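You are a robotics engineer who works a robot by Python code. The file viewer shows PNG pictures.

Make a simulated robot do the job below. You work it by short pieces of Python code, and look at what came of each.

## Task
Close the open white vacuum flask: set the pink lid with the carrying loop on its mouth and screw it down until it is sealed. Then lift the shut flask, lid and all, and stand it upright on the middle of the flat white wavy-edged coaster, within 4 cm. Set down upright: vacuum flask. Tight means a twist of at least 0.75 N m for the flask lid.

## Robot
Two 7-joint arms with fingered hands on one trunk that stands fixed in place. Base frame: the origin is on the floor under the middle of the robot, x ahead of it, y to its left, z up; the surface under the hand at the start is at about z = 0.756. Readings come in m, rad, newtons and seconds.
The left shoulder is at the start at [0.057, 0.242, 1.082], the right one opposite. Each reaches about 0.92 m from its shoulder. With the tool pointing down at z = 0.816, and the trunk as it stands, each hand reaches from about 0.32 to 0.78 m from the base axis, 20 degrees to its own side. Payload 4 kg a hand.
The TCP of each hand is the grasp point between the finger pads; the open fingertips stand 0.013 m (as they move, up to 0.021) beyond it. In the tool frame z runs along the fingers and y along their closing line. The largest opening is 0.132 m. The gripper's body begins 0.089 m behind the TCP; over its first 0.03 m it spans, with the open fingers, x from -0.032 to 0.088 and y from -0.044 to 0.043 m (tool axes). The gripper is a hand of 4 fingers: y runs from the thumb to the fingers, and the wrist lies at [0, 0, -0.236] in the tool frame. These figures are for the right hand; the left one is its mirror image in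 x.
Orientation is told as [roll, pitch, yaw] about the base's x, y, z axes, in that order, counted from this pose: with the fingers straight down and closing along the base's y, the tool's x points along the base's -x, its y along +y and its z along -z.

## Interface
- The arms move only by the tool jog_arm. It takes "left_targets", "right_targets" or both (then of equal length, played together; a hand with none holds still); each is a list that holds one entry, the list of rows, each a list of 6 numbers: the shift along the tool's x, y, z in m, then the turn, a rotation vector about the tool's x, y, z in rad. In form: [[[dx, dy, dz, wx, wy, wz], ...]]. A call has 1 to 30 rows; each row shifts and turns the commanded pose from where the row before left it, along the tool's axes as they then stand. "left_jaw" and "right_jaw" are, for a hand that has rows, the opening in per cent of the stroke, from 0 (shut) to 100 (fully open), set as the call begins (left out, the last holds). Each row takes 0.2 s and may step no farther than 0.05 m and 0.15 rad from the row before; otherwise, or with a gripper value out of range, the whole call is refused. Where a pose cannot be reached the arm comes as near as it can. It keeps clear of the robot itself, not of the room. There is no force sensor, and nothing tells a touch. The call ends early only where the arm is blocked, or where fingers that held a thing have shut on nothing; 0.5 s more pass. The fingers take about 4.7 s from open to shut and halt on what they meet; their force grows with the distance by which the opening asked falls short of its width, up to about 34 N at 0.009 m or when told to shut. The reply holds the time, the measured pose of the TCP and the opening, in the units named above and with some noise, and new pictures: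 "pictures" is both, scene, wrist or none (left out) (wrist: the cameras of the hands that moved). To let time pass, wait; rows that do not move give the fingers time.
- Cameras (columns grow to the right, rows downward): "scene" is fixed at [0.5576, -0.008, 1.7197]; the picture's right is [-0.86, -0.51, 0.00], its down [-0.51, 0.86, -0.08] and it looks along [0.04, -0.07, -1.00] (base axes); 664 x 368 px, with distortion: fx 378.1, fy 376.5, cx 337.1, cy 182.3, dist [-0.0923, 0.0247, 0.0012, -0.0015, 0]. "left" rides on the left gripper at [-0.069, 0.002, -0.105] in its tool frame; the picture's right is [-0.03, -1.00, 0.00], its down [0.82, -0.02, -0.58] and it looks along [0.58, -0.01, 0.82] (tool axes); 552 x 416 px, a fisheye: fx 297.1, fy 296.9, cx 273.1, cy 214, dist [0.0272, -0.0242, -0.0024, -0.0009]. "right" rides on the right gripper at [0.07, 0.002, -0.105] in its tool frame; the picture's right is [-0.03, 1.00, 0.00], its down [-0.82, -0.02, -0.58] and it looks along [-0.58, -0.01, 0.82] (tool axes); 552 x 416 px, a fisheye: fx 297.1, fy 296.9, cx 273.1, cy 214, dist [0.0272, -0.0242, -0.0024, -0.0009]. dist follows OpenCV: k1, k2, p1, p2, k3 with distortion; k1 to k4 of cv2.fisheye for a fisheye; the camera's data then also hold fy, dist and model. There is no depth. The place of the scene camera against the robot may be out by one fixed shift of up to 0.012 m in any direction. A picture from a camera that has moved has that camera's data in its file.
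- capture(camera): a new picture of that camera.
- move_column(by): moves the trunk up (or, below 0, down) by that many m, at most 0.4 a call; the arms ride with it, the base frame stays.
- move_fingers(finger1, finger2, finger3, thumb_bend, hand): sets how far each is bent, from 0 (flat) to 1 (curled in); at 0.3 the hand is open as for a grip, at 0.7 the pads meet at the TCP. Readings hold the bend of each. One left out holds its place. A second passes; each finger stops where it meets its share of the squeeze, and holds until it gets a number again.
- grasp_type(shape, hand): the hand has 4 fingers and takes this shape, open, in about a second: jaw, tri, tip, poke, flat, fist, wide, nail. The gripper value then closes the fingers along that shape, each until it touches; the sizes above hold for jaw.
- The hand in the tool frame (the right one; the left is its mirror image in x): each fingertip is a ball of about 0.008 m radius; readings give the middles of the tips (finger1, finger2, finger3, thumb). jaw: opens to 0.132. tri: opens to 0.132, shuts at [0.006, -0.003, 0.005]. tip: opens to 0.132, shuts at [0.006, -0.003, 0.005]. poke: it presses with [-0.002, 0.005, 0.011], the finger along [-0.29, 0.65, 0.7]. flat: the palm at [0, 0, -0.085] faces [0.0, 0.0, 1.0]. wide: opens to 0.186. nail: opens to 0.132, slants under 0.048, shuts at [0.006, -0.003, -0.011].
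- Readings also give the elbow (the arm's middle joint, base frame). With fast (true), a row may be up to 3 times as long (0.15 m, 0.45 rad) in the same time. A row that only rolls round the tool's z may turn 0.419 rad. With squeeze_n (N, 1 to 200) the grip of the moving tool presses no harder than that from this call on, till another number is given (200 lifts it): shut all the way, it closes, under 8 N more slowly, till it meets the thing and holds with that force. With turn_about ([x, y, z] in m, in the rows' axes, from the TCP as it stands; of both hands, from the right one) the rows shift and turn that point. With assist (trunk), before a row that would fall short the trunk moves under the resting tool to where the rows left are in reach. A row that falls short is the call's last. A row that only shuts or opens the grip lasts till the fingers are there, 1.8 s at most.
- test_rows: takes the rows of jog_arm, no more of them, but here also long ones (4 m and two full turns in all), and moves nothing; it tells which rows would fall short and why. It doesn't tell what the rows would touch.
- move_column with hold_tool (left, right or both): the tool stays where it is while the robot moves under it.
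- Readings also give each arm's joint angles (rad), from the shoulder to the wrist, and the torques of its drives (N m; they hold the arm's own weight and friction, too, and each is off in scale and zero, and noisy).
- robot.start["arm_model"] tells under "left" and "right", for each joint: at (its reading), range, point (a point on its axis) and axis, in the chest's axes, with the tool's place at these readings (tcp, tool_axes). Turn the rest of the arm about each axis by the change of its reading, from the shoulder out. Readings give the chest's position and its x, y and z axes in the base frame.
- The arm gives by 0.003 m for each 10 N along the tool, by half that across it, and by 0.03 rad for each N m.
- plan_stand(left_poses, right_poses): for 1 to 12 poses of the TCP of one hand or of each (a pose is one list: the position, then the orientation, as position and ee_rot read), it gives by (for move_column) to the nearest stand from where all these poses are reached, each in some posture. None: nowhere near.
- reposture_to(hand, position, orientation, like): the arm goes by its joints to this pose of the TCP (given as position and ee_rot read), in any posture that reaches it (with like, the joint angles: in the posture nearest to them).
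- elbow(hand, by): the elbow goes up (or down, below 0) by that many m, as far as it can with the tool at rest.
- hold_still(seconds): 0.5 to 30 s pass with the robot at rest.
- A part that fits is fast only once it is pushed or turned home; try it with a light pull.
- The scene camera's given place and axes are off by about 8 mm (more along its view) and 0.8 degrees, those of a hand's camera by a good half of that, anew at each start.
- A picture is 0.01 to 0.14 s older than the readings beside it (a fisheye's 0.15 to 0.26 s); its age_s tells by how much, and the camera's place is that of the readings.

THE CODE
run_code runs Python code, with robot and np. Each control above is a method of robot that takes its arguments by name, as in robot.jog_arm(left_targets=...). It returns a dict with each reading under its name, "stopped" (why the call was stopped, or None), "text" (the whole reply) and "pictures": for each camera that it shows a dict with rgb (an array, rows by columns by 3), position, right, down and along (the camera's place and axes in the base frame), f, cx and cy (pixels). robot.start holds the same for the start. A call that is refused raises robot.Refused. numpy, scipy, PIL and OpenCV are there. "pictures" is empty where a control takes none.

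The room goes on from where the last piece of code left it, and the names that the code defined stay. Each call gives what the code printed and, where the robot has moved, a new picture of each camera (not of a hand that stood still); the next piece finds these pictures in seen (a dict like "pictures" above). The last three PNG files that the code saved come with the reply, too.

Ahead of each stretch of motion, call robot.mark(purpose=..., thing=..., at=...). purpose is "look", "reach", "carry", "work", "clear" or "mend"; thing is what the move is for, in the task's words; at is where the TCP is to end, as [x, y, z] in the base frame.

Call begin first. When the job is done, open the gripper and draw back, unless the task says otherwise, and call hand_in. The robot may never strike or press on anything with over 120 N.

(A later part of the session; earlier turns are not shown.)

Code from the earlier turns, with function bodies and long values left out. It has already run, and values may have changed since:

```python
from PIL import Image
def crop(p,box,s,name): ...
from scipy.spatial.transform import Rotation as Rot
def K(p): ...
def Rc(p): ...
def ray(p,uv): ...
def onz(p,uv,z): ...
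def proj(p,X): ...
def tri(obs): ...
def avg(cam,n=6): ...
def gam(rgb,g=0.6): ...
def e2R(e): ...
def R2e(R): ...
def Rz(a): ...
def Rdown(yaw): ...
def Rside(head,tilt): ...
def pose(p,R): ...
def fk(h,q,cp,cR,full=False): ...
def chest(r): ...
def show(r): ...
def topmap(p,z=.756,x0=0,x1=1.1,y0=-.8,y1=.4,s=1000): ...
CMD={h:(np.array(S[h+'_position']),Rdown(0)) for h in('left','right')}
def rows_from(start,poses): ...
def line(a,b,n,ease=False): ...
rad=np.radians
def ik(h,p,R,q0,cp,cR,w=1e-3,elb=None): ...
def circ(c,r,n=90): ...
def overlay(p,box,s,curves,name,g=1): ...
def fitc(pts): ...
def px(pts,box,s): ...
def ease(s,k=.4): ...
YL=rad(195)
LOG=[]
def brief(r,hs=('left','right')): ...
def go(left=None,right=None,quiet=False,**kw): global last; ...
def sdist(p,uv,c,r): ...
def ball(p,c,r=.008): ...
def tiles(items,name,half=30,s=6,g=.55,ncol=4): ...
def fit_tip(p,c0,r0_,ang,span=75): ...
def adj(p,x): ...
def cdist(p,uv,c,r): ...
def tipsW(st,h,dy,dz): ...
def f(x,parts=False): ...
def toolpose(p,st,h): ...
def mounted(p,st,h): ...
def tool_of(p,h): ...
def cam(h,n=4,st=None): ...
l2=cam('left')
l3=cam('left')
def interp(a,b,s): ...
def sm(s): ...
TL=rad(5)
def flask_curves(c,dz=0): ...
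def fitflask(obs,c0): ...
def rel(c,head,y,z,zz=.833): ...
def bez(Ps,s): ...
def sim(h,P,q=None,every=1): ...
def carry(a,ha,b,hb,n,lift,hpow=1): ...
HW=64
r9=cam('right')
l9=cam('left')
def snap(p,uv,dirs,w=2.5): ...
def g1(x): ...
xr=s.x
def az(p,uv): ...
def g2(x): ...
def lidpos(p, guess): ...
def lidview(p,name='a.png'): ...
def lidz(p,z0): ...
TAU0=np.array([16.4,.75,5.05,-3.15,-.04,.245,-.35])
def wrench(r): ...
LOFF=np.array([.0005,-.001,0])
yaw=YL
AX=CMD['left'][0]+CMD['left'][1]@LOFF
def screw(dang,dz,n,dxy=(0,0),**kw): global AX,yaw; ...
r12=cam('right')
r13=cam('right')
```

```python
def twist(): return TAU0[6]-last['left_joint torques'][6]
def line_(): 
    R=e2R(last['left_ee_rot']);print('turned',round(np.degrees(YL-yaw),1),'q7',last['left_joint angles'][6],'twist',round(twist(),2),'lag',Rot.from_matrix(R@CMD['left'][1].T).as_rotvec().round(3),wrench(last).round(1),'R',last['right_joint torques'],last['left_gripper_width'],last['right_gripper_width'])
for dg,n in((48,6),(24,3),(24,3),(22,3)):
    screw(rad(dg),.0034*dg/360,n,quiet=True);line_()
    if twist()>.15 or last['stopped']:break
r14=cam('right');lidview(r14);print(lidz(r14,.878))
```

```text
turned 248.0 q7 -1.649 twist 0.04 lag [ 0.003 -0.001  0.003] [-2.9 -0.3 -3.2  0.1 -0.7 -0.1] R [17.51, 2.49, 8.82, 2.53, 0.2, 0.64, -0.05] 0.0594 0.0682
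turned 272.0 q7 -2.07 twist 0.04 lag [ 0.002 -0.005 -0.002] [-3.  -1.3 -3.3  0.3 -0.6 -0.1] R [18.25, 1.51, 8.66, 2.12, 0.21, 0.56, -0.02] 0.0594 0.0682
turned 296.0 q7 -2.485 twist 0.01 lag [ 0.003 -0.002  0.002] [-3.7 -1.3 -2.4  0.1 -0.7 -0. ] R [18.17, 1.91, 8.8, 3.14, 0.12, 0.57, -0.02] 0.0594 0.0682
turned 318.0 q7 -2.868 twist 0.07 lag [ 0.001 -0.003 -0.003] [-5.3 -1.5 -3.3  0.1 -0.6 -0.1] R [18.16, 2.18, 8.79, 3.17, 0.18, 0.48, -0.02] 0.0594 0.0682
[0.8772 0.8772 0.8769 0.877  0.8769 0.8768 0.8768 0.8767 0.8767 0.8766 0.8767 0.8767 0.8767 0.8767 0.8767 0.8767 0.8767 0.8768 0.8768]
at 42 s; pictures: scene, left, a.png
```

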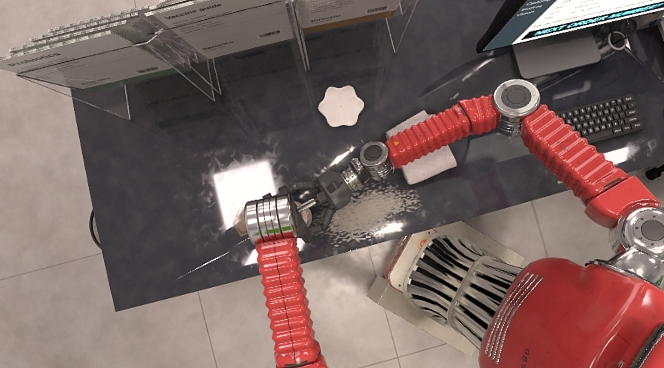

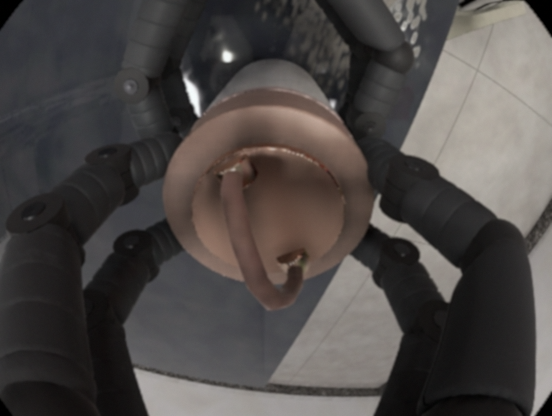

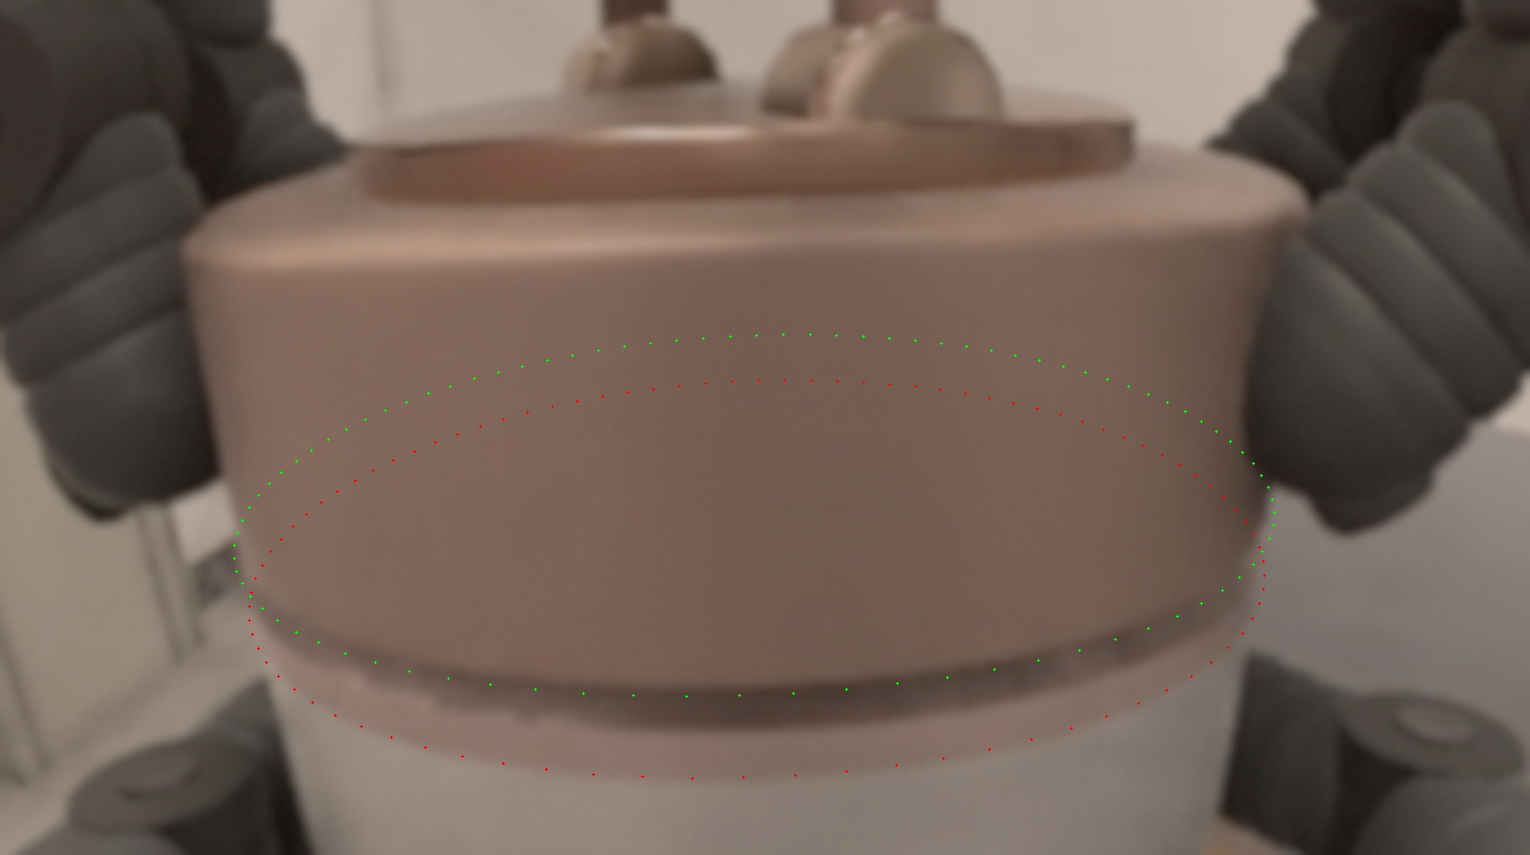

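```python
def onplane_tool(p,uv,x):
    P,R=p['tool'];o=R.T@(p['position']-P);d=R.T@ray(p,uv);return o+d*(x-o[0])/d[0]
for x in(-.027,-.03):
    print(x,'closed mid',onplane_tool(l3,(33,209),x),'dist',onplane_tool(l3,(107,152),x),'open92 mid',onplane_tool(l2,(14,216),x),onplane_tool(l2,(74,158),x))
rf=r14['position'];print('right lens radial',np.linalg.norm(rf[:2]-xr[:2]),rf)
l14=cam('left')
P_,R_=r9['tool']
for uv in((52,28),(56,4),(38,60)):
    for z in(.92,.93): 
        X_=onz(l9,uv,z);print(uv,z,np.linalg.norm(X_[:2]-xr[:2]).round(3),(R_.T@(X_-P_)).round(3))
crop(gam(l9['rgb'],.6),(0,0,200,260),4,'a.png')
```

```text
-0.027 closed mid [-0.027   0.052  -0.0486] dist [-0.027   0.0467 -0.0183] open92 mid [-0.027   0.0566 -0.0516] [-0.027   0.0573 -0.0215]
-0.03 closed mid [-0.03    0.0468 -0.0528] dist [-0.03    0.0419 -0.0255] open92 mid [-0.03    0.0509 -0.0555] [-0.03    0.0515 -0.0283]
right lens radial 0.09718714935791693 [ 0.6058 -0.0316  0.9087]
(52, 28) 0.92 0.1 [ 0.078 -0.002 -0.107]
(52, 28) 0.93 0.093 [ 0.088 -0.007 -0.101]
(56, 4) 0.92 0.104 [ 0.077 -0.01  -0.111]
(56, 4) 0.93 0.097 [ 0.088 -0.014 -0.104]
(38, 60) 0.92 0.1 [ 0.078  0.011 -0.107]
(38, 60) 0.93 0.093 [ 0.088  0.005 -0.101]
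at 42 s; pictures: a.png
```

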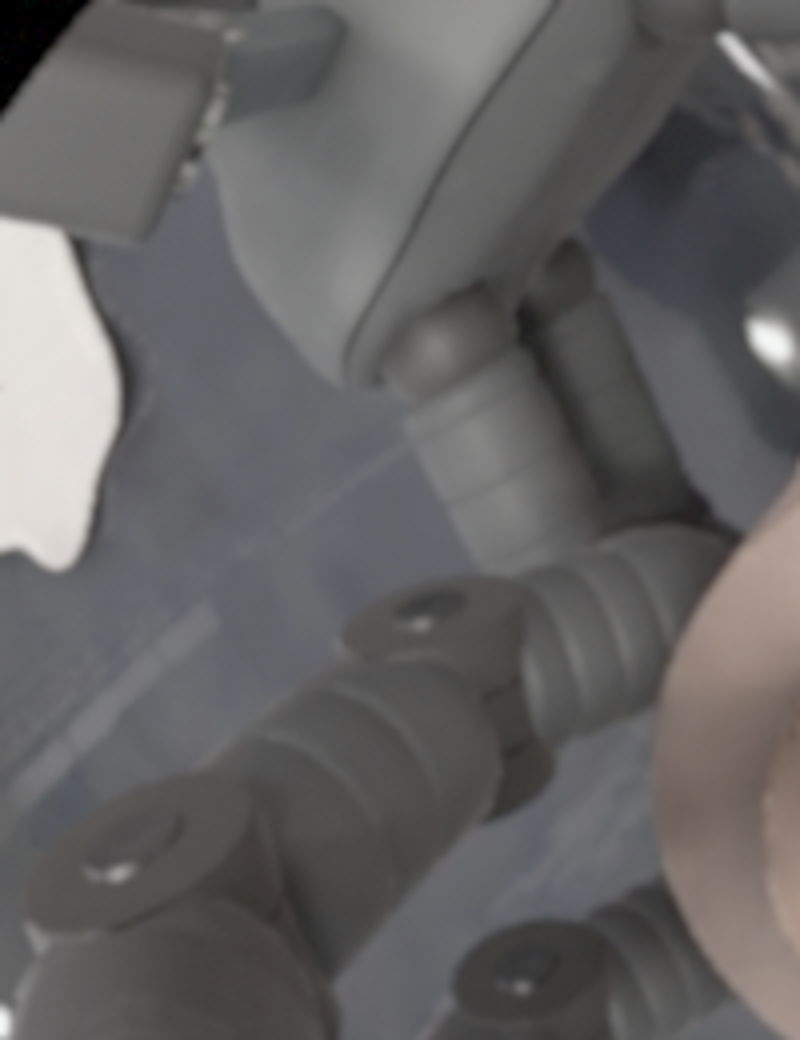

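```python
robot.mark(purpose='work',thing='pink lid, regripping to screw on',at=[.647,.057,.896])
r=go(left=[CMD['left']],left_jaw=61,quiet=True);print(r['t'],r['left_gripper_width'],r['left_fingertips'],r['left_joint torques'])
assert r['left_gripper_width']>.076 and not r['stopped']
AX=AX+[.0007,.0003,.0015];yaw1=yaw+rad(250)
pe=AX-Rdown(yaw1)@LOFF
steps=np.array([.12,.26]+[0]*9+[.26,.12]);steps[2:11]=(rad(250)-steps.sum())/9;print(steps)
P=[(pe,Rdown(yaw+a)) for a in np.cumsum(steps)]
rows=rows_from(CMD['left'],P);rows=[[0. if abs(v)<1e-9 else v for v in row] for row in rows]
r=robot.jog_arm(left_targets=[rows]);CMD['left']=P[-1];last=r;yaw=yaw1;brief(r)
r15=cam('right');lidview(r15);print(lidz(r15,.878))
```

```text
43.0 0.0804 [[-0.0183, 0.0489, 0.0055], [0.0179, 0.0493, 0.0052], [0.0175, -0.0489, 0.0056], [-0.0184, -0.049, 0.0041]] [16.78, -0.25, 5.73, -1.06, -0.02, 0.18, -0.32]
[0.12   0.26   0.4004 0.4004 0.4004 0.4004 0.4004 0.4004 0.4004 0.4004 0.4004 0.26   0.12  ]
t 46.0 stopped None chest [0.0389, -0.0, 1.0822]
left pos [0.6448, 0.0591, 0.8956] err [-0.0026  0.0014  0.0009] roterr [0.001 0.003 0.003] w 0.0809
   q [1.976, 0.175, -1.913, 1.056, -1.199, 1.452, 1.464] tau [16.74, 1.02, 5.46, -2.13, 0.02, 0.37, -0.38] elbow [0.4016, 0.2753, 1.1649]
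   tips [[-0.0176, 0.0487, 0.0052], [0.0179, 0.0493, 0.0052], [0.0175, -0.0489, 0.0056], [-0.0184, -0.049, 0.0041]] [0.46, 0.45, 0.45, 0.45]
right pos [0.6468, 0.0562, 0.8328] err [-0.0022  0.0007  0.0024] roterr [-0.004  0.002  0.001] w 0.0682
   q [1.204, 0.546, -1.452, 1.489, 0.089, 0.185, 2.604] tau [17.74, 1.62, 8.3, 2.73, 0.16, 0.5, -0.01] elbow [0.3365, -0.4031, 0.9281]
   tips [[0.0179, 0.0416, 0.0046], [-0.0175, 0.0409, 0.005], [-0.0177, -0.0431, 0.0045], [0.0182, -0.0444, 0.0053]] [0.5, 0.5, 0.49, 0.48]
[0.8783 0.8785 0.8794 0.8795 0.8809 0.883  0.8776 0.8819 0.8767 0.8767 0.8767 0.8766 0.8767 0.8767 0.8767 0.8767 0.8768 0.8772 0.8802]
at 46 s; pictures: scene, left, a.png
```

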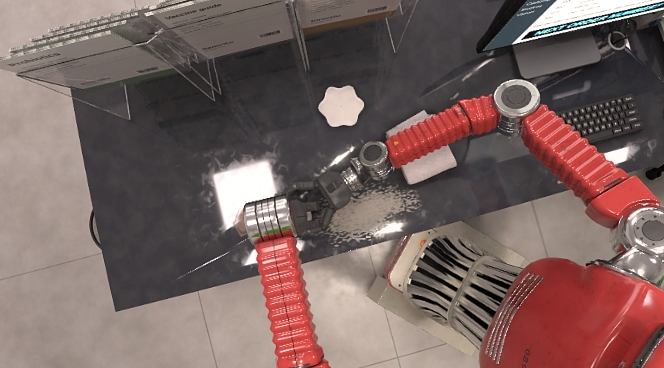

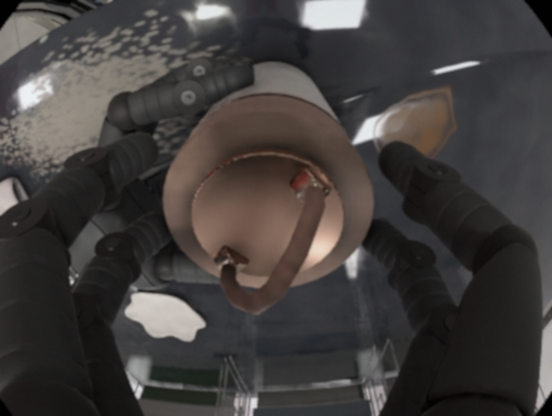

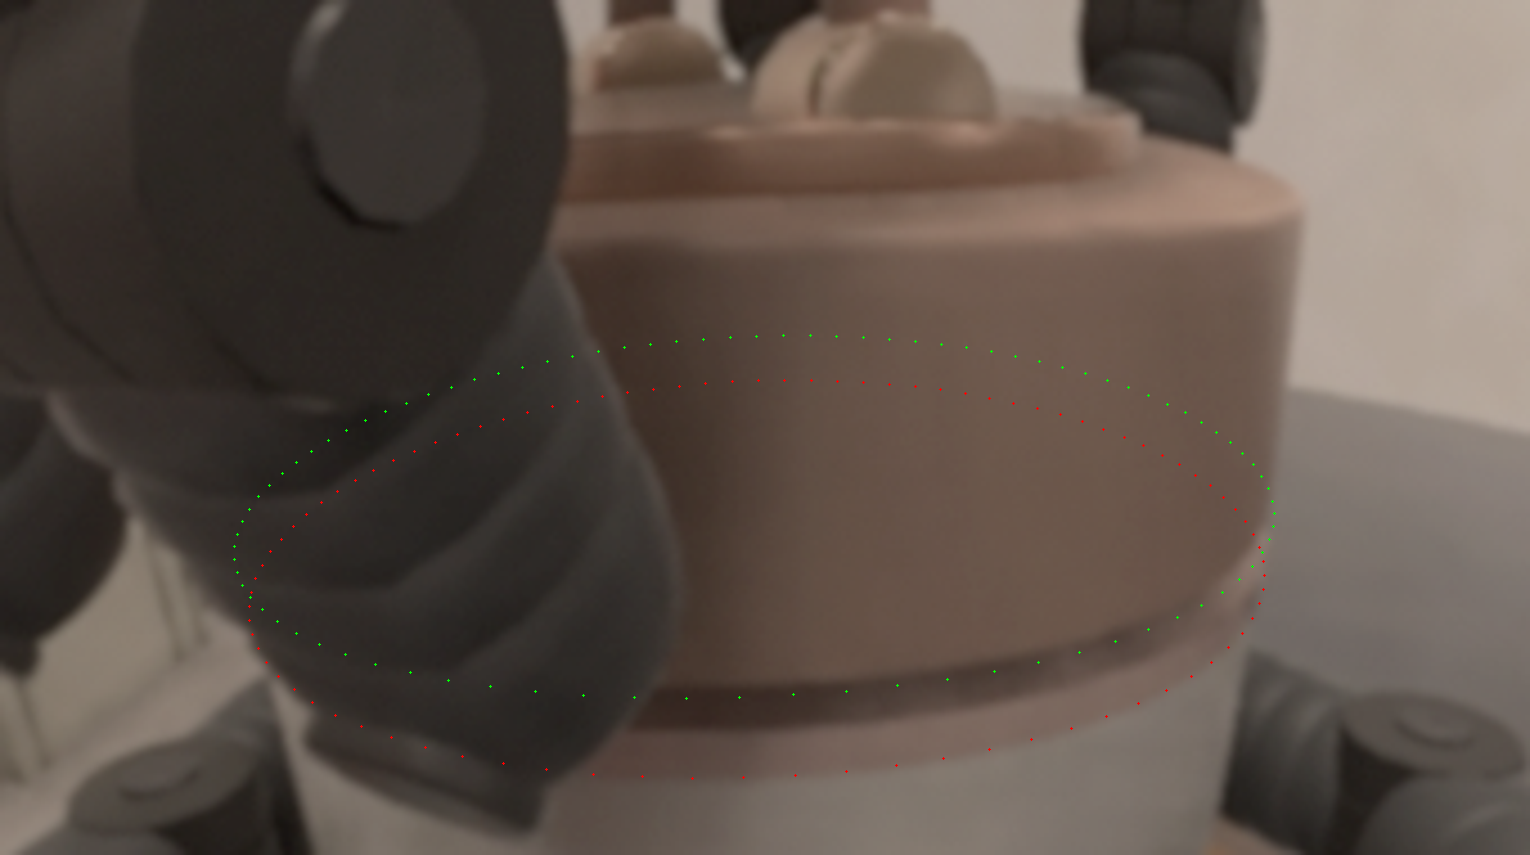

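```python
AX=AX+[.0007,-.0008,.0003]
r=go(left=[(AX-Rdown(yaw)@LOFF,Rdown(yaw))]*5,left_jaw=0,quiet=True)
YL=yaw+rad(318);line_()
robot.mark(purpose='work',thing='pink lid, screwing it tight',at=[.647,.057,.894])
assert .055<last['left_gripper_width']<.064
for k in range(10):
    screw(rad(21),.0037*21/360+(.0007 if k==0 else 0),3,quiet=True);line_()
    if twist()>.15 or last['stopped']:break
r16=cam('right');lidview(r16);print(lidz(r16,.877));brief(last)
```

```text
turned 318.0 q7 1.459 twist 0.02 lag [0.001 0.006 0.002] [-0.1 -0.5  0.6  0.2 -0.3 -0. ] R [18.07, 1.24, 7.78, 2.75, 0.21, 0.68, -0.04] 0.06 0.0681
turned 339.0 q7 1.112 twist 0.23 lag [0.001 0.004 0.012] [-1.  -2.1 -3.8  0.4 -0.4 -0.2] R [17.96, 1.5, 7.66, 3.05, 0.13, 1.01, -0.02] 0.06 0.0681
[0.8819 0.8767 0.8765 0.8739 0.882  0.8817 0.8766 0.8768 0.8767 0.8766 0.8767 0.8766 0.8767 0.8767 0.8767 0.8767 0.8767 0.8773 0.8729]
t 49.1 stopped None chest [0.0386, 0.0001, 1.0822]
left pos [0.6468, 0.0579, 0.8963] err [-0.0013  0.0006  0.0022] roterr [0.001 0.004 0.012] w 0.06
   q [1.958, 0.18, -1.878, 1.054, -1.23, 1.468, 1.112] tau [14.46, -0.96, 4.52, -1.42, -0.07, 0.03, -0.58] elbow [0.4041, 0.2788, 1.1562]
   tips [[-0.0177, 0.0378, 0.0047], [0.0183, 0.0381, 0.0047], [0.018, -0.0387, 0.0045], [-0.0194, -0.0374, 0.005]] [0.52, 0.52, 0.51, 0.51]
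right pos [0.6469, 0.0561, 0.8328] err [-0.0021  0.0006  0.0024] roterr [-0.003  0.002 -0.006] w 0.0681
   q [1.194, 0.546, -1.442, 1.496, 0.089, 0.171, 2.599] tau [17.96, 1.5, 7.66, 3.05, 0.13, 1.01, -0.02] elbow [0.3335, -0.4017, 0.9288]
   tips [[0.0179, 0.0416, 0.0046], [-0.0175, 0.0409, 0.005], [-0.0177, -0.0431, 0.0045], [0.0182, -0.0444, 0.0053]] [0.5, 0.5, 0.49, 0.48]
at 49 s; pictures: scene, left, a.png
```

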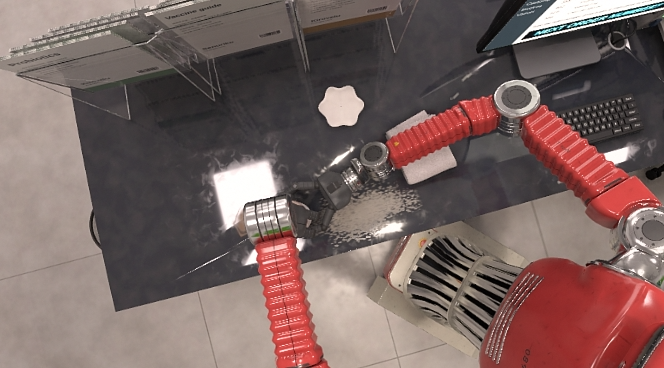

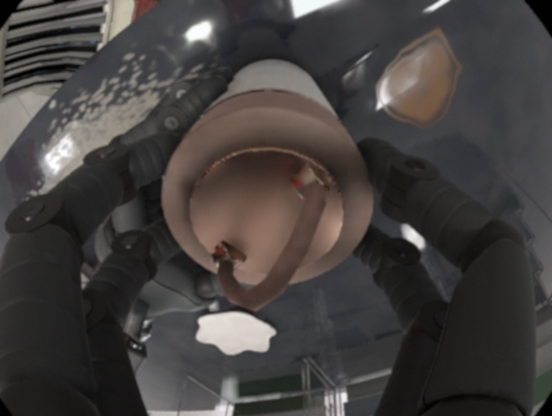

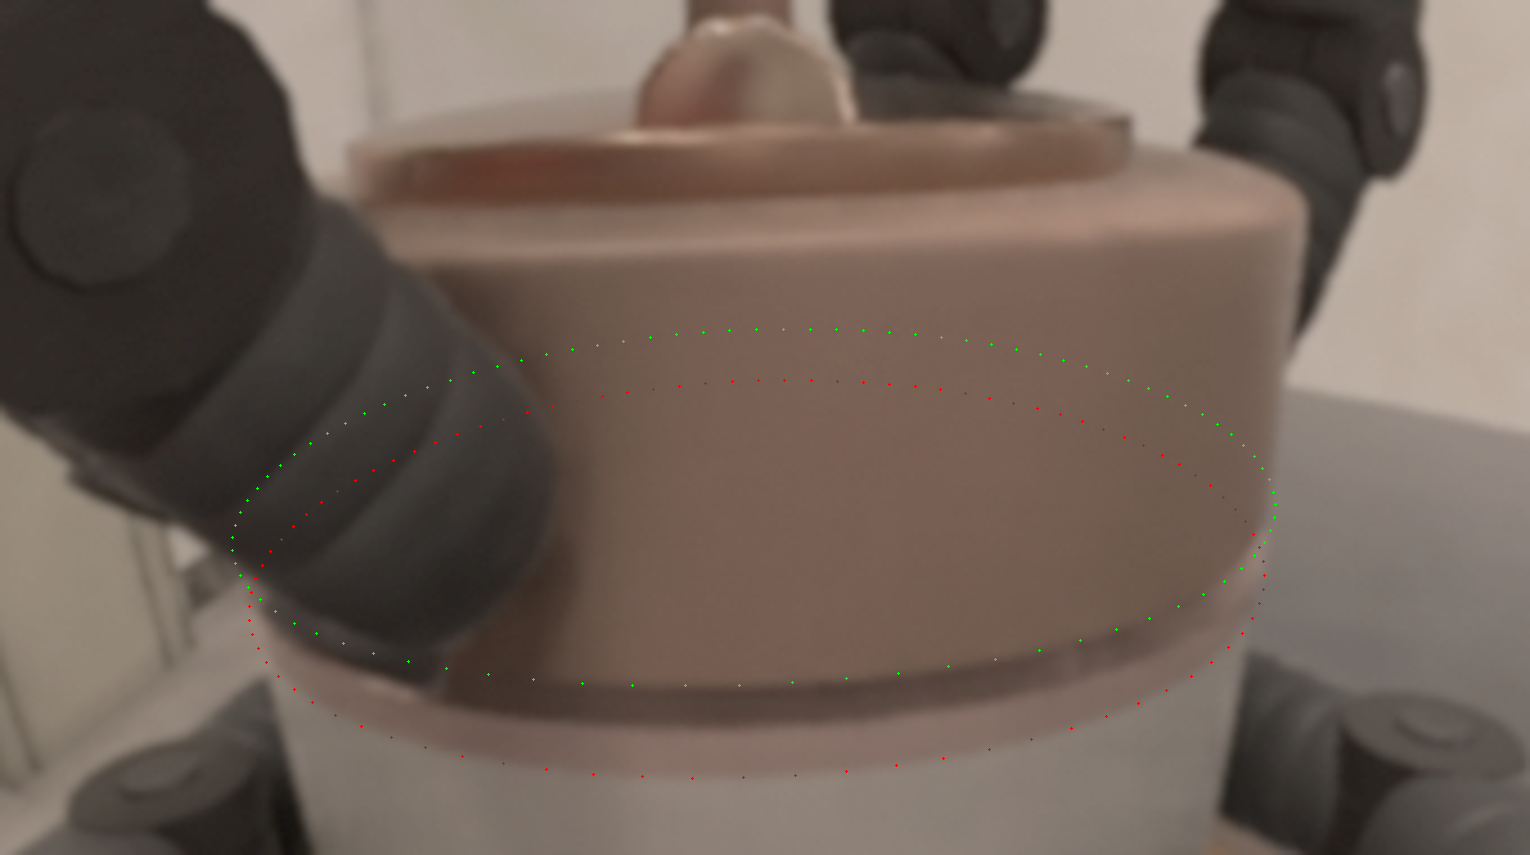

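```python
l16=cam('left')
tw=[twist()]
for k in range(8):
    dg=10 if tw[-1]<.55 else 6
    screw(rad(dg),.002*dg/360,2,quiet=True);line_();tw.append(twist())
    if tw[-1]>1.0 or last['stopped'] or (k>1 and tw[-1]<tw[-3]+.03):break
r17=cam('right');l17=cam('left');brief(last)
Image.fromarray(np.vstack([np.hstack([gam(r16['rgb'],.7),gam(r17['rgb'],.7)]),np.hstack([l16['rgb'],l17['rgb']])])).resize((1546,1165),Image.BICUBIC).save('a.png')
```

```text
turned 349.0 q7 0.955 twist 0.52 lag [0.002 0.001 0.026] [-4.  -2.2 -1.2  0.1 -0.5 -0.5] R [17.13, 1.4, 7.66, 3.26, -0.04, 0.98, -0.13] 0.0607 0.0681
turned 359.0 q7 0.794 twist 0.8 lag [-0.002  0.001  0.036] [-2.9 -1.9 -1.9  0.4 -0.4 -0.8] R [17.51, 1.55, 8.63, 3.67, -0.04, 1.36, -0.12] 0.0605 0.0681
turned 365.0 q7 0.689 twist 0.91 lag [0.001 0.003 0.038] [-3.6 -0.4 -2.8  0.3 -0.5 -0.9] R [18.32, 1.51, 8.44, 3.86, -0.09, 1.3, -0.12] 0.0605 0.0681
turned 371.0 q7 0.593 twist 1.05 lag [0.001 0.001 0.044] [-3.6  0.4 -2.8  0.2 -0.4 -1.1] R [18.1, 1.83, 9.0, 3.39, -0.11, 1.37, -0.15] 0.0605 0.0681
t 52.5 stopped None chest [0.0386, -0.0, 1.0822]
left pos [0.646, 0.058, 0.8937] err [-0.0024  0.0001 -0.0002] roterr [0.001 0.001 0.044] w 0.0605
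   q [1.934, 0.185, -1.833, 1.052, -1.272, 1.491, 0.593] tau [14.41, -0.49, 4.59, -0.39, -0.01, 0.75, -1.4] elbow [0.4041, 0.2781, 1.1495]
   tips [[-0.0177, 0.0378, 0.0047], [0.0183, 0.0381, 0.0047], [0.0183, -0.0399, 0.0055], [-0.0182, -0.0385, 0.0031]] [0.52, 0.52, 0.51, 0.51]
right pos [0.6476, 0.0548, 0.8332] err [-0.0014 -0.0007  0.0028] roterr [-0.005  0.002 -0.044] w 0.0681
   q [1.169, 0.548, -1.412, 1.522, 0.087, 0.119, 2.583] tau [18.1, 1.83, 9.0, 3.39, -0.11, 1.37, -0.15] elbow [0.3306, -0.4024, 0.9204]
   tips [[0.017, 0.0401, 0.0052], [-0.0181, 0.0398, 0.004], [-0.018, -0.0443, 0.0046], [0.0182, -0.0444, 0.0053]] [0.51, 0.51, 0.48, 0.48]
at 52 s; pictures: scene, left, a.png
```

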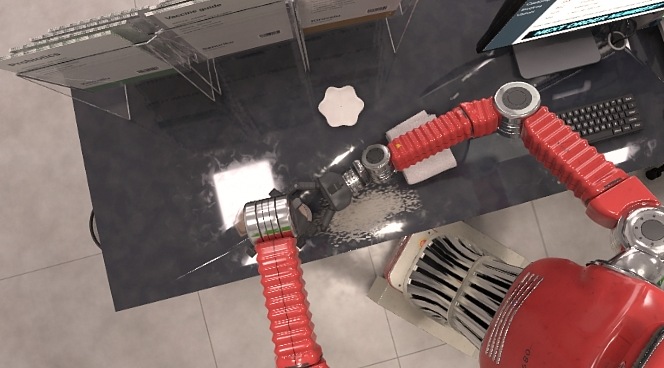

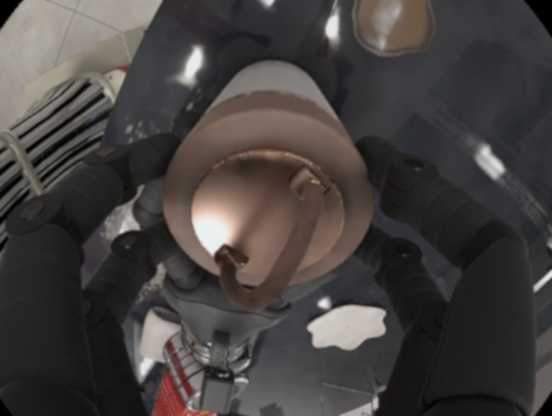

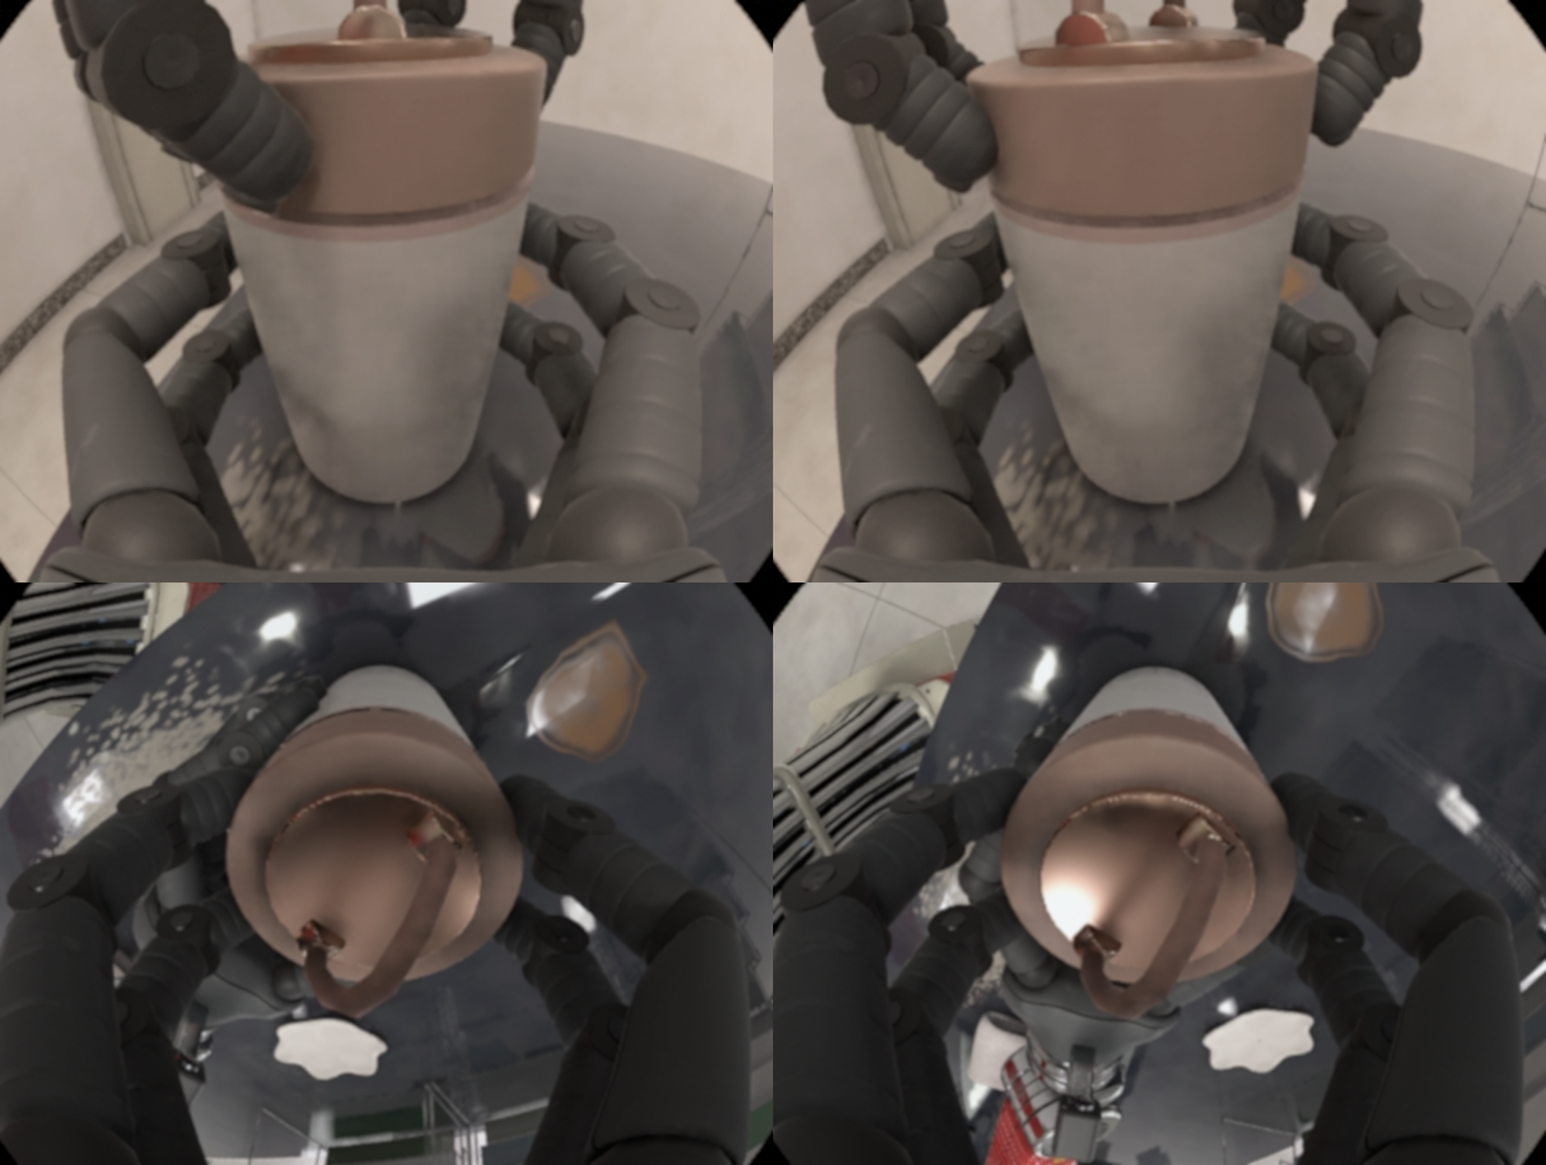

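```python
robot.mark(purpose='clear',thing='pink lid',at=[.58,.21,1.05])
r=go(left=[CMD['left']],left_jaw=66,quiet=True);print(r['t'],r['left_gripper_width'],r['left_joint torques'])
assert r['left_gripper_width']>.08 and not r['stopped']
a=CMD['left'][0].copy();Rl=CMD['left'][1]
P=[(bez([a,a+[0,0,.12],a+[0,0,.155],[.58,.21,1.05]],ease(i/11,.8)),Rl) for i in range(1,12)]
print(np.array([p for p,_ in P]))
r=go(left=P)
r18=cam('right');sc18=cam('scene')
crop(sc18,(250,70,450,260),5.5,'a.png')
CO=np.array([.6934,-.2522])
for he in(15,25,32):
    print(he);sim('right',carry(CMD['right'][0],HW,np.r_[CO,.836],he,20,.05,1),None,3)
```

```text
54.2 0.0866 [16.48, 0.66, 5.23, -1.86, -0.02, 0.23, -0.29]
[[0.6484 0.0579 0.9068]
 [0.6483 0.058  0.9293]
 [0.6478 0.0591 0.9563]
 [0.6463 0.0625 0.9832]
 [0.6427 0.0705 1.0067]
 [0.6362 0.0851 1.0249]
 [0.6262 0.1072 1.0374]
 [0.6135 0.1356 1.0448]
 [0.5995 0.1665 1.0484]
 [0.5873 0.1938 1.0497]
 [0.58   0.21   1.05  ]]
t 56.9 stopped None chest [0.0387, -0.0001, 1.0825]
left pos [0.5776, 0.2118, 1.0507] err [-0.0024  0.0018  0.0007] roterr [0.    0.001 0.   ] w 0.0871
   q [2.217, 0.606, -1.765, 1.403, -1.183, 1.735, 0.508] tau [13.46, -2.03, 6.0, -2.36, 0.06, 0.33, -0.39] elbow [0.3298, 0.4171, 1.2226]
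   tips [[-0.0177, 0.0519, 0.0048], [0.0175, 0.0525, 0.005], [0.0172, -0.0526, 0.0053], [-0.0183, -0.0511, 0.0063]] [0.43, 0.44, 0.43, 0.44]
right pos [0.6467, 0.0556, 0.8332] err [-0.0023  0.0001  0.0028] roterr [-0.003  0.002  0.002] w 0.0681
   q [1.201, 0.545, -1.45, 1.489, 0.089, 0.187, 2.604] tau [18.08, 1.48, 8.6, 2.37, 0.19, 0.43, -0.04] elbow [0.3367, -0.4003, 0.9273]
   tips [[0.017, 0.0401, 0.0052], [-0.0173, 0.04, 0.005], [-0.018, -0.0443, 0.0046], [0.0182, -0.0444, 0.0053]] [0.51, 0.51, 0.48, 0.48]
15
[0.649 0.056 0.838] [ 1.21  0.54 -1.45  1.48  0.09  0.19  2.61] 0.0 [ 0.337 -0.398  0.931]
[0.651 0.038 0.881] [ 1.28  0.61 -1.46  1.59  0.12  0.1   2.65] 0.0 [ 0.336 -0.42   0.955]
[ 0.66  -0.019  0.882] [ 1.16  0.72 -1.31  1.71  0.09 -0.04  2.63] 0.0 [ 0.303 -0.452  0.936]
[ 0.671 -0.098  0.883] [ 0.97  0.82 -1.09  1.81  0.01 -0.21  2.64] 0.0 [ 0.259 -0.481  0.914]
[ 0.683 -0.177  0.885] [ 0.81  0.87 -0.9   1.87 -0.09 -0.35  2.7 ] 0.0 [ 0.224 -0.497  0.9  ]
[ 0.691 -0.235  0.886] [ 0.73  0.9  -0.79  1.88 -0.16 -0.45  2.76] 0.0 [ 0.205 -0.504  0.895]
[ 0.693 -0.252  0.844] [ 0.61  0.83 -0.71  1.81 -0.3  -0.41  2.8 ] 0.0 [ 0.19  -0.49   0.866]
[ 0.693 -0.252  0.836] [ 0.59  0.82 -0.7   1.8  -0.33 -0.39  2.81] 0.0 [ 0.188 -0.487  0.861]
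25
[0.649 0.056 0.838] [ 1.21  0.54 -1.45  1.48  0.09  0.19  2.61] 0.0 [ 0.337 -0.398  0.931]
[0.651 0.038 0.881] [ 1.29  0.61 -1.47  1.59  0.12  0.11  2.66] 0.0 [ 0.337 -0.42   0.957]
[ 0.66  -0.019  0.882] [ 1.2   0.73 -1.36  1.68  0.11  0.02  2.63] 0.0 [ 0.307 -0.454  0.946]
[ 0.671 -0.098  0.883] [ 1.05  0.85 -1.19  1.76  0.08 -0.07  2.63] 0.0 [ 0.266 -0.487  0.933]
[ 0.683 -0.177  0.885] [ 0.9   0.93 -1.    1.8   0.03 -0.15  2.65] 0.0 [ 0.229 -0.509  0.924]
[ 0.691 -0.235  0.886] [ 0.8   0.97 -0.86  1.8  -0.01 -0.2   2.68] 0.0 [ 0.206 -0.52   0.919]
[ 0.693 -0.252  0.844] [ 0.66  0.9  -0.75  1.73 -0.1  -0.15  2.67] 0.0 [ 0.192 -0.506  0.887]
[ 0.693 -0.252  0.836] [ 0.64  0.89 -0.73  1.72 -0.12 -0.14  2.67] 0.0 [ 0.19  -0.503  0.882]
32
[0.649 0.056 0.838] [ 1.21  0.54 -1.45  1.48  0.09  0.19  2.61] 0.0 [ 0.337 -0.398  0.931]
[0.651 0.038 0.881] [ 1.29  0.61 -1.47  1.58  0.12  0.12  2.66] 0.0 [ 0.338 -0.42   0.958]
[ 0.66  -0.019  0.882] [ 1.23  0.73 -1.39  1.66  0.12  0.07  2.64] 0.0 [ 0.31  -0.454  0.953]
[ 0.671 -0.098  0.883] [ 1.12  0.86 -1.26  1.72  0.12  0.02  2.63] 0.0 [ 0.272 -0.49   0.948]
[ 0.683 -0.177  0.885] [ 1.    0.96 -1.11  1.74  0.11 -0.01  2.62] 0.0 [ 0.236 -0.516  0.944]
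[ 0.691 -0.235  0.886] [ 0.91  1.02 -1.    1.73  0.11 -0.02  2.63] 0.0 [ 0.213 -0.529  0.943]
[ 0.693 -0.252  0.844] [ 0.77  0.96 -0.88  1.65  0.06  0.03  2.58] 0.0 [ 0.202 -0.518  0.913]
[ 0.693 -0.252  0.836] [ 0.75  0.95 -0.87  1.64  0.05  0.04  2.57] 0.0 [ 0.201 -0.515  0.907]
at 57 s; pictures: scene, left, a.png
```

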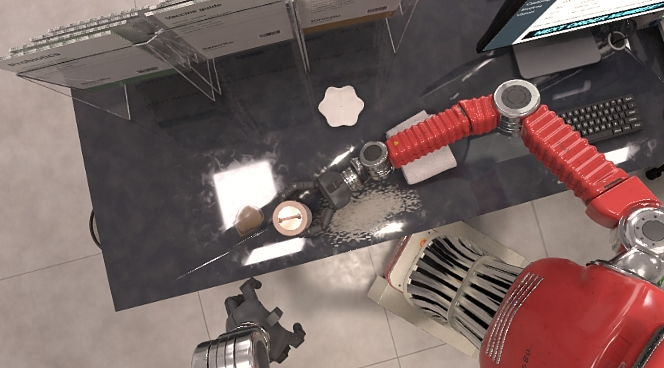

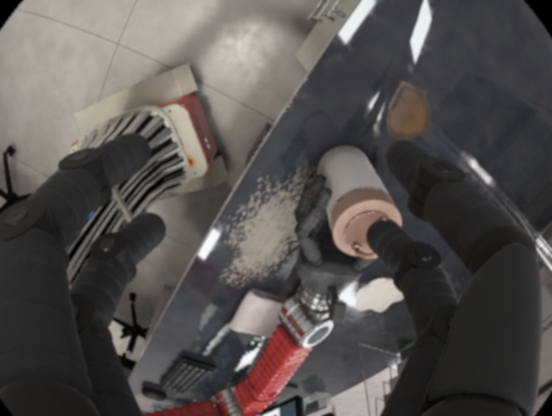

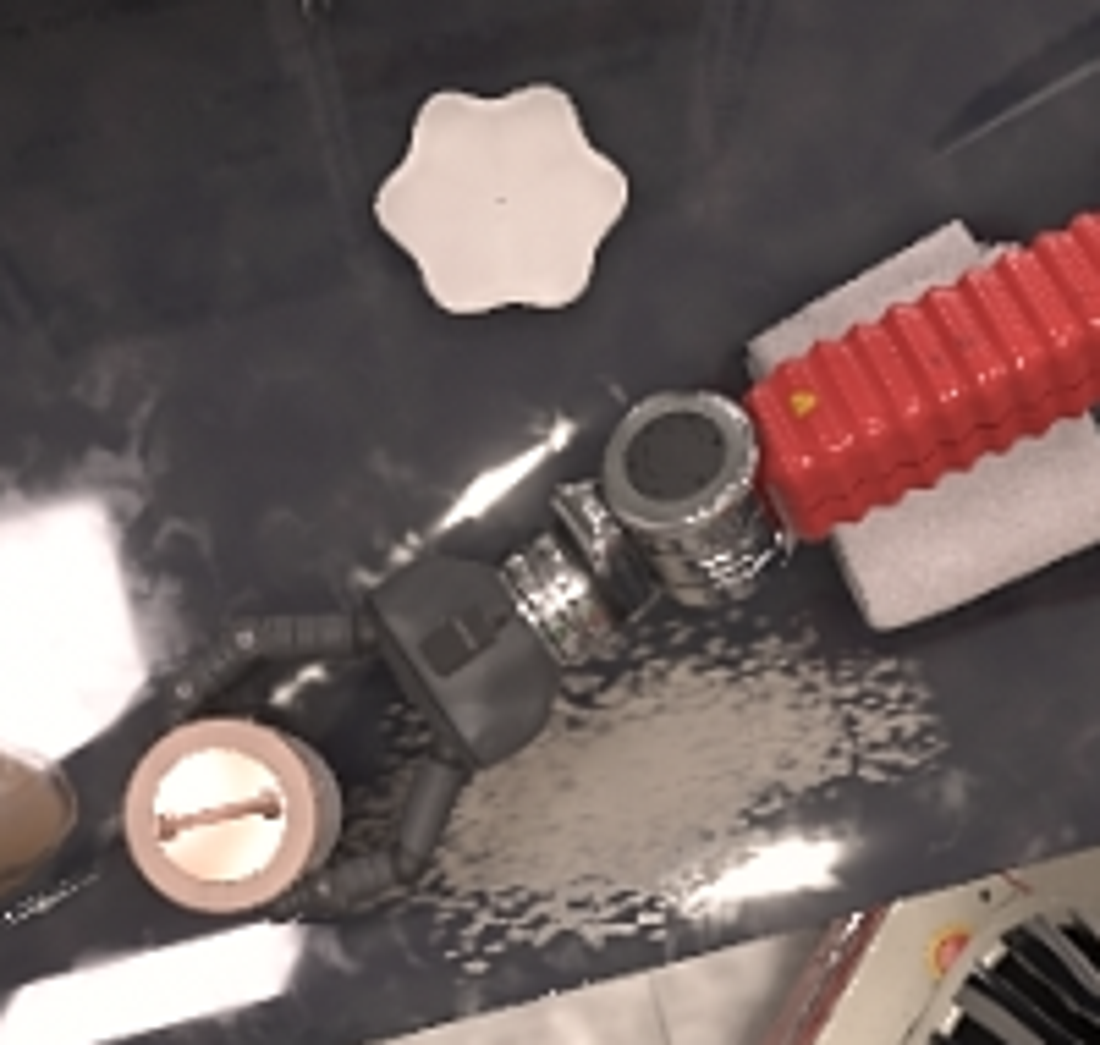

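```python
HE=31
a=CMD['right'][0].copy();b=np.r_[CO+[.001,-.001],a[2]+.011]
n=20;P=[]
for i in range(1,n+1):
    t=i/n;s_=sm((t-.1)/.78);p=a*(1-s_)+b*s_;p[2]+=.06*sm(t/.3)*sm((1-t)/.38)
    P.append((p,Rside(rad(HW+(HE-HW)*s_),TL)))
print(robot.test_rows(right_targets=[rows_from(CMD['right'],P)])['text'])
sim('right',P,None,4)
robot.mark(purpose='carry',thing='shut vacuum flask to the coaster',at=[b[0],b[1],b[2]-.006])
r=go(right=P)
r19=cam('right');sc19=cam('scene')
crop(sc19,(290,40,480,170),6,'a.png');crop(gam(r19['rgb'],.7),(100,200,450,416),4,'b.png')
```

```text
every row is in reach
right fingertips at the last pose, as now bent (base frame): [[0.719, -0.284, 0.861], [0.717, -0.285, 0.825], [0.673, -0.213, 0.825], [0.676, -0.212, 0.861]]
[0.649 0.056 0.835] [ 1.2   0.54 -1.45  1.47  0.09  0.2   2.6 ] 0.0 [ 0.336 -0.398  0.928]
[0.653 0.026 0.887] [ 1.29  0.64 -1.46  1.61  0.12  0.1   2.66] 0.0 [ 0.333 -0.429  0.961]
[ 0.668 -0.075  0.895] [ 1.19  0.83 -1.32  1.73  0.12  0.01  2.65] 0.0 [ 0.285 -0.483  0.957]
[ 0.685 -0.189  0.898] [ 1.02  0.99 -1.11  1.76  0.11 -0.05  2.65] 0.0 [ 0.233 -0.521  0.952]
[ 0.694 -0.252  0.862] [ 0.8   0.98 -0.89  1.69  0.05 -0.02  2.62] 0.0 [ 0.203 -0.523  0.922]
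[ 0.694 -0.253  0.841] [ 0.74  0.95 -0.85  1.66  0.03  0.01  2.6 ] 0.0 [ 0.2   -0.516  0.907]
t 61.3 stopped None chest [0.0388, -0.0, 1.0825]
left pos [0.5779, 0.2121, 1.0507] err [-0.0021  0.0021  0.0007] roterr [0.001 0.003 0.   ] w 0.0871
   q [2.217, 0.604, -1.766, 1.4, -1.182, 1.737, 0.508] tau [13.41, -2.33, 6.16, -2.14, -0.06, 0.24, -0.34] elbow [0.3304, 0.4174, 1.2247]
   tips [[-0.0177, 0.0519, 0.0048], [0.0175, 0.0525, 0.005], [0.0172, -0.0526, 0.0053], [-0.0183, -0.0511, 0.0063]] [0.43, 0.44, 0.43, 0.44]
right pos [0.6924, -0.2506, 0.8431] err [-0.002   0.0026  0.0017] roterr [ 0.003  0.004 -0.002] w 0.0681
   q [0.74, 0.955, -0.848, 1.674, 0.147, -0.002, 2.485] tau [14.75, 9.22, 10.12, 4.3, -0.13, 0.95, -0.07] elbow [0.2005, -0.5166, 0.9067]
   tips [[0.017, 0.0401, 0.0052], [-0.0173, 0.04, 0.005], [-0.018, -0.0443, 0.0046], [0.0182, -0.0444, 0.0053]] [0.51, 0.51, 0.49, 0.48]
at 61 s; pictures: scene, right, a.png, b.png
```

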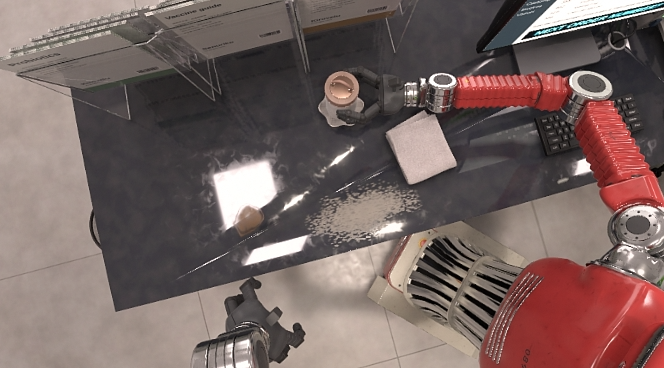

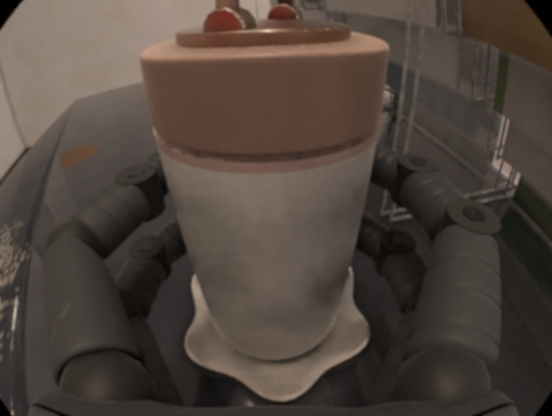

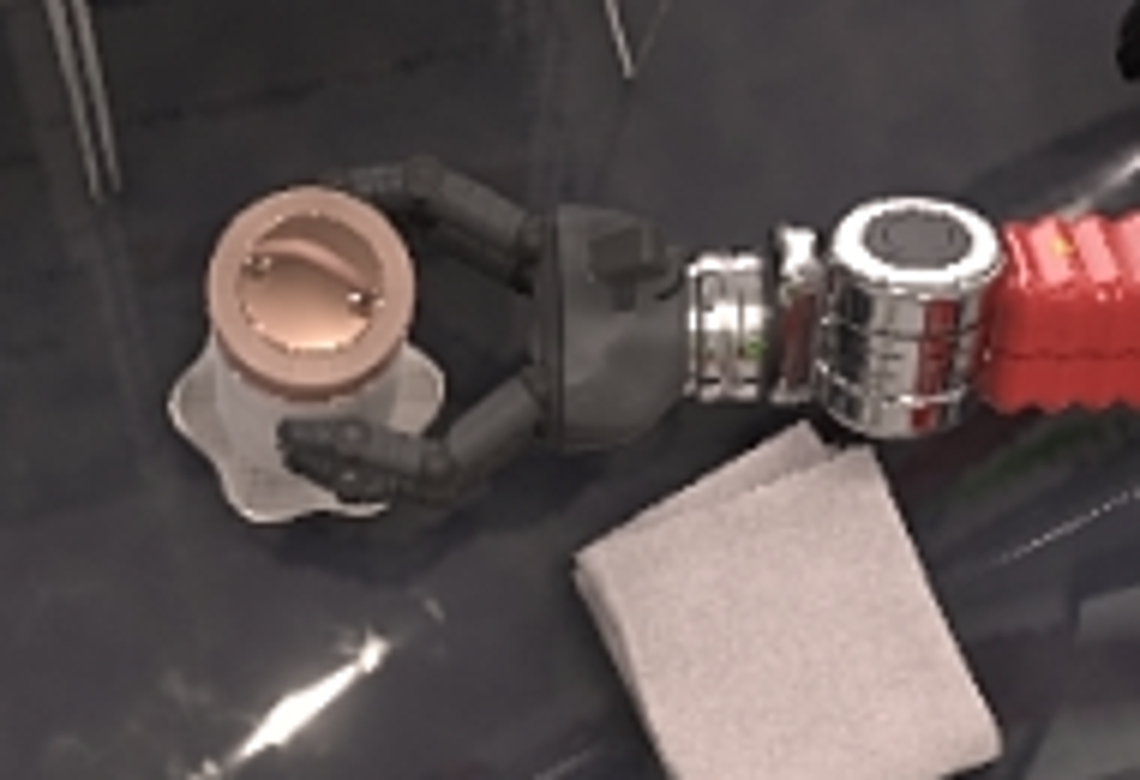

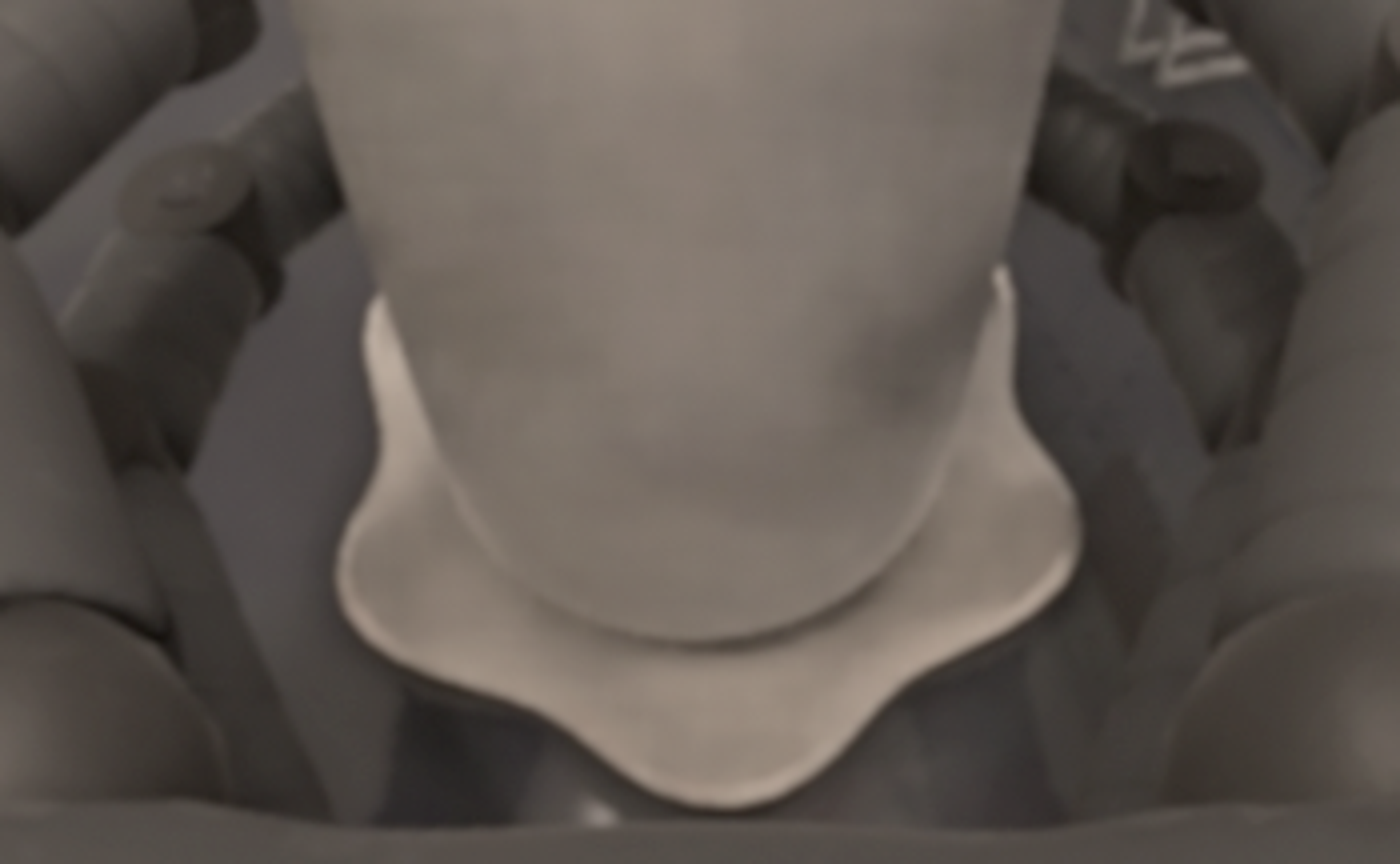

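```python
T0=np.array(last['right_joint torques'])
def fzR(r):
    P,R,pts,ax=fk('right',r['right_joint angles'],*chest(r),True)
    J=np.cross(ax,P-pts);sg=np.array([.4,.4,.3,.3,.15,.15,.15])
    return -np.linalg.lstsq(J/sg[:,None],(np.array(r['right_joint torques'])-T0)/sg,rcond=None)[0]
for dz in(.004,.002,.002,.002,.002):
    a=CMD['right'][0].copy()
    r=go(right=[(a-[0,0,dz*k/2],CMD['right'][1]) for k in(1,2)] if dz>.003 else [(a-[0,0,dz],CMD['right'][1])],quiet=True)
    F=fzR(r);print(CMD['right'][0][2].round(4),r['right_position'],r['right_joint torques'],F.round(1))
    if F[2]>3 or r['stopped']:break
r20=cam('right');crop(gam(r20['rgb'],.7),(100,200,450,416),4,'b.png')
```

```text
0.8374 [0.6955, -0.251, 0.8388] [14.92, 9.05, 9.76, 3.93, -0.01, 1.13, -0.04] [-0.5 -0.4  0.3]
0.8354 [0.6947, -0.2507, 0.8381] [14.02, 9.16, 9.53, 3.71, -0.01, 1.0, -0.04] [0.2 0.  1. ]
0.8334 [0.6947, -0.2507, 0.8378] [10.97, 9.23, 6.51, 2.22, 0.0, 0.12, 0.0] [-0.3 -0.1  6.6]
at 63 s; pictures: scene, right, b.png
```

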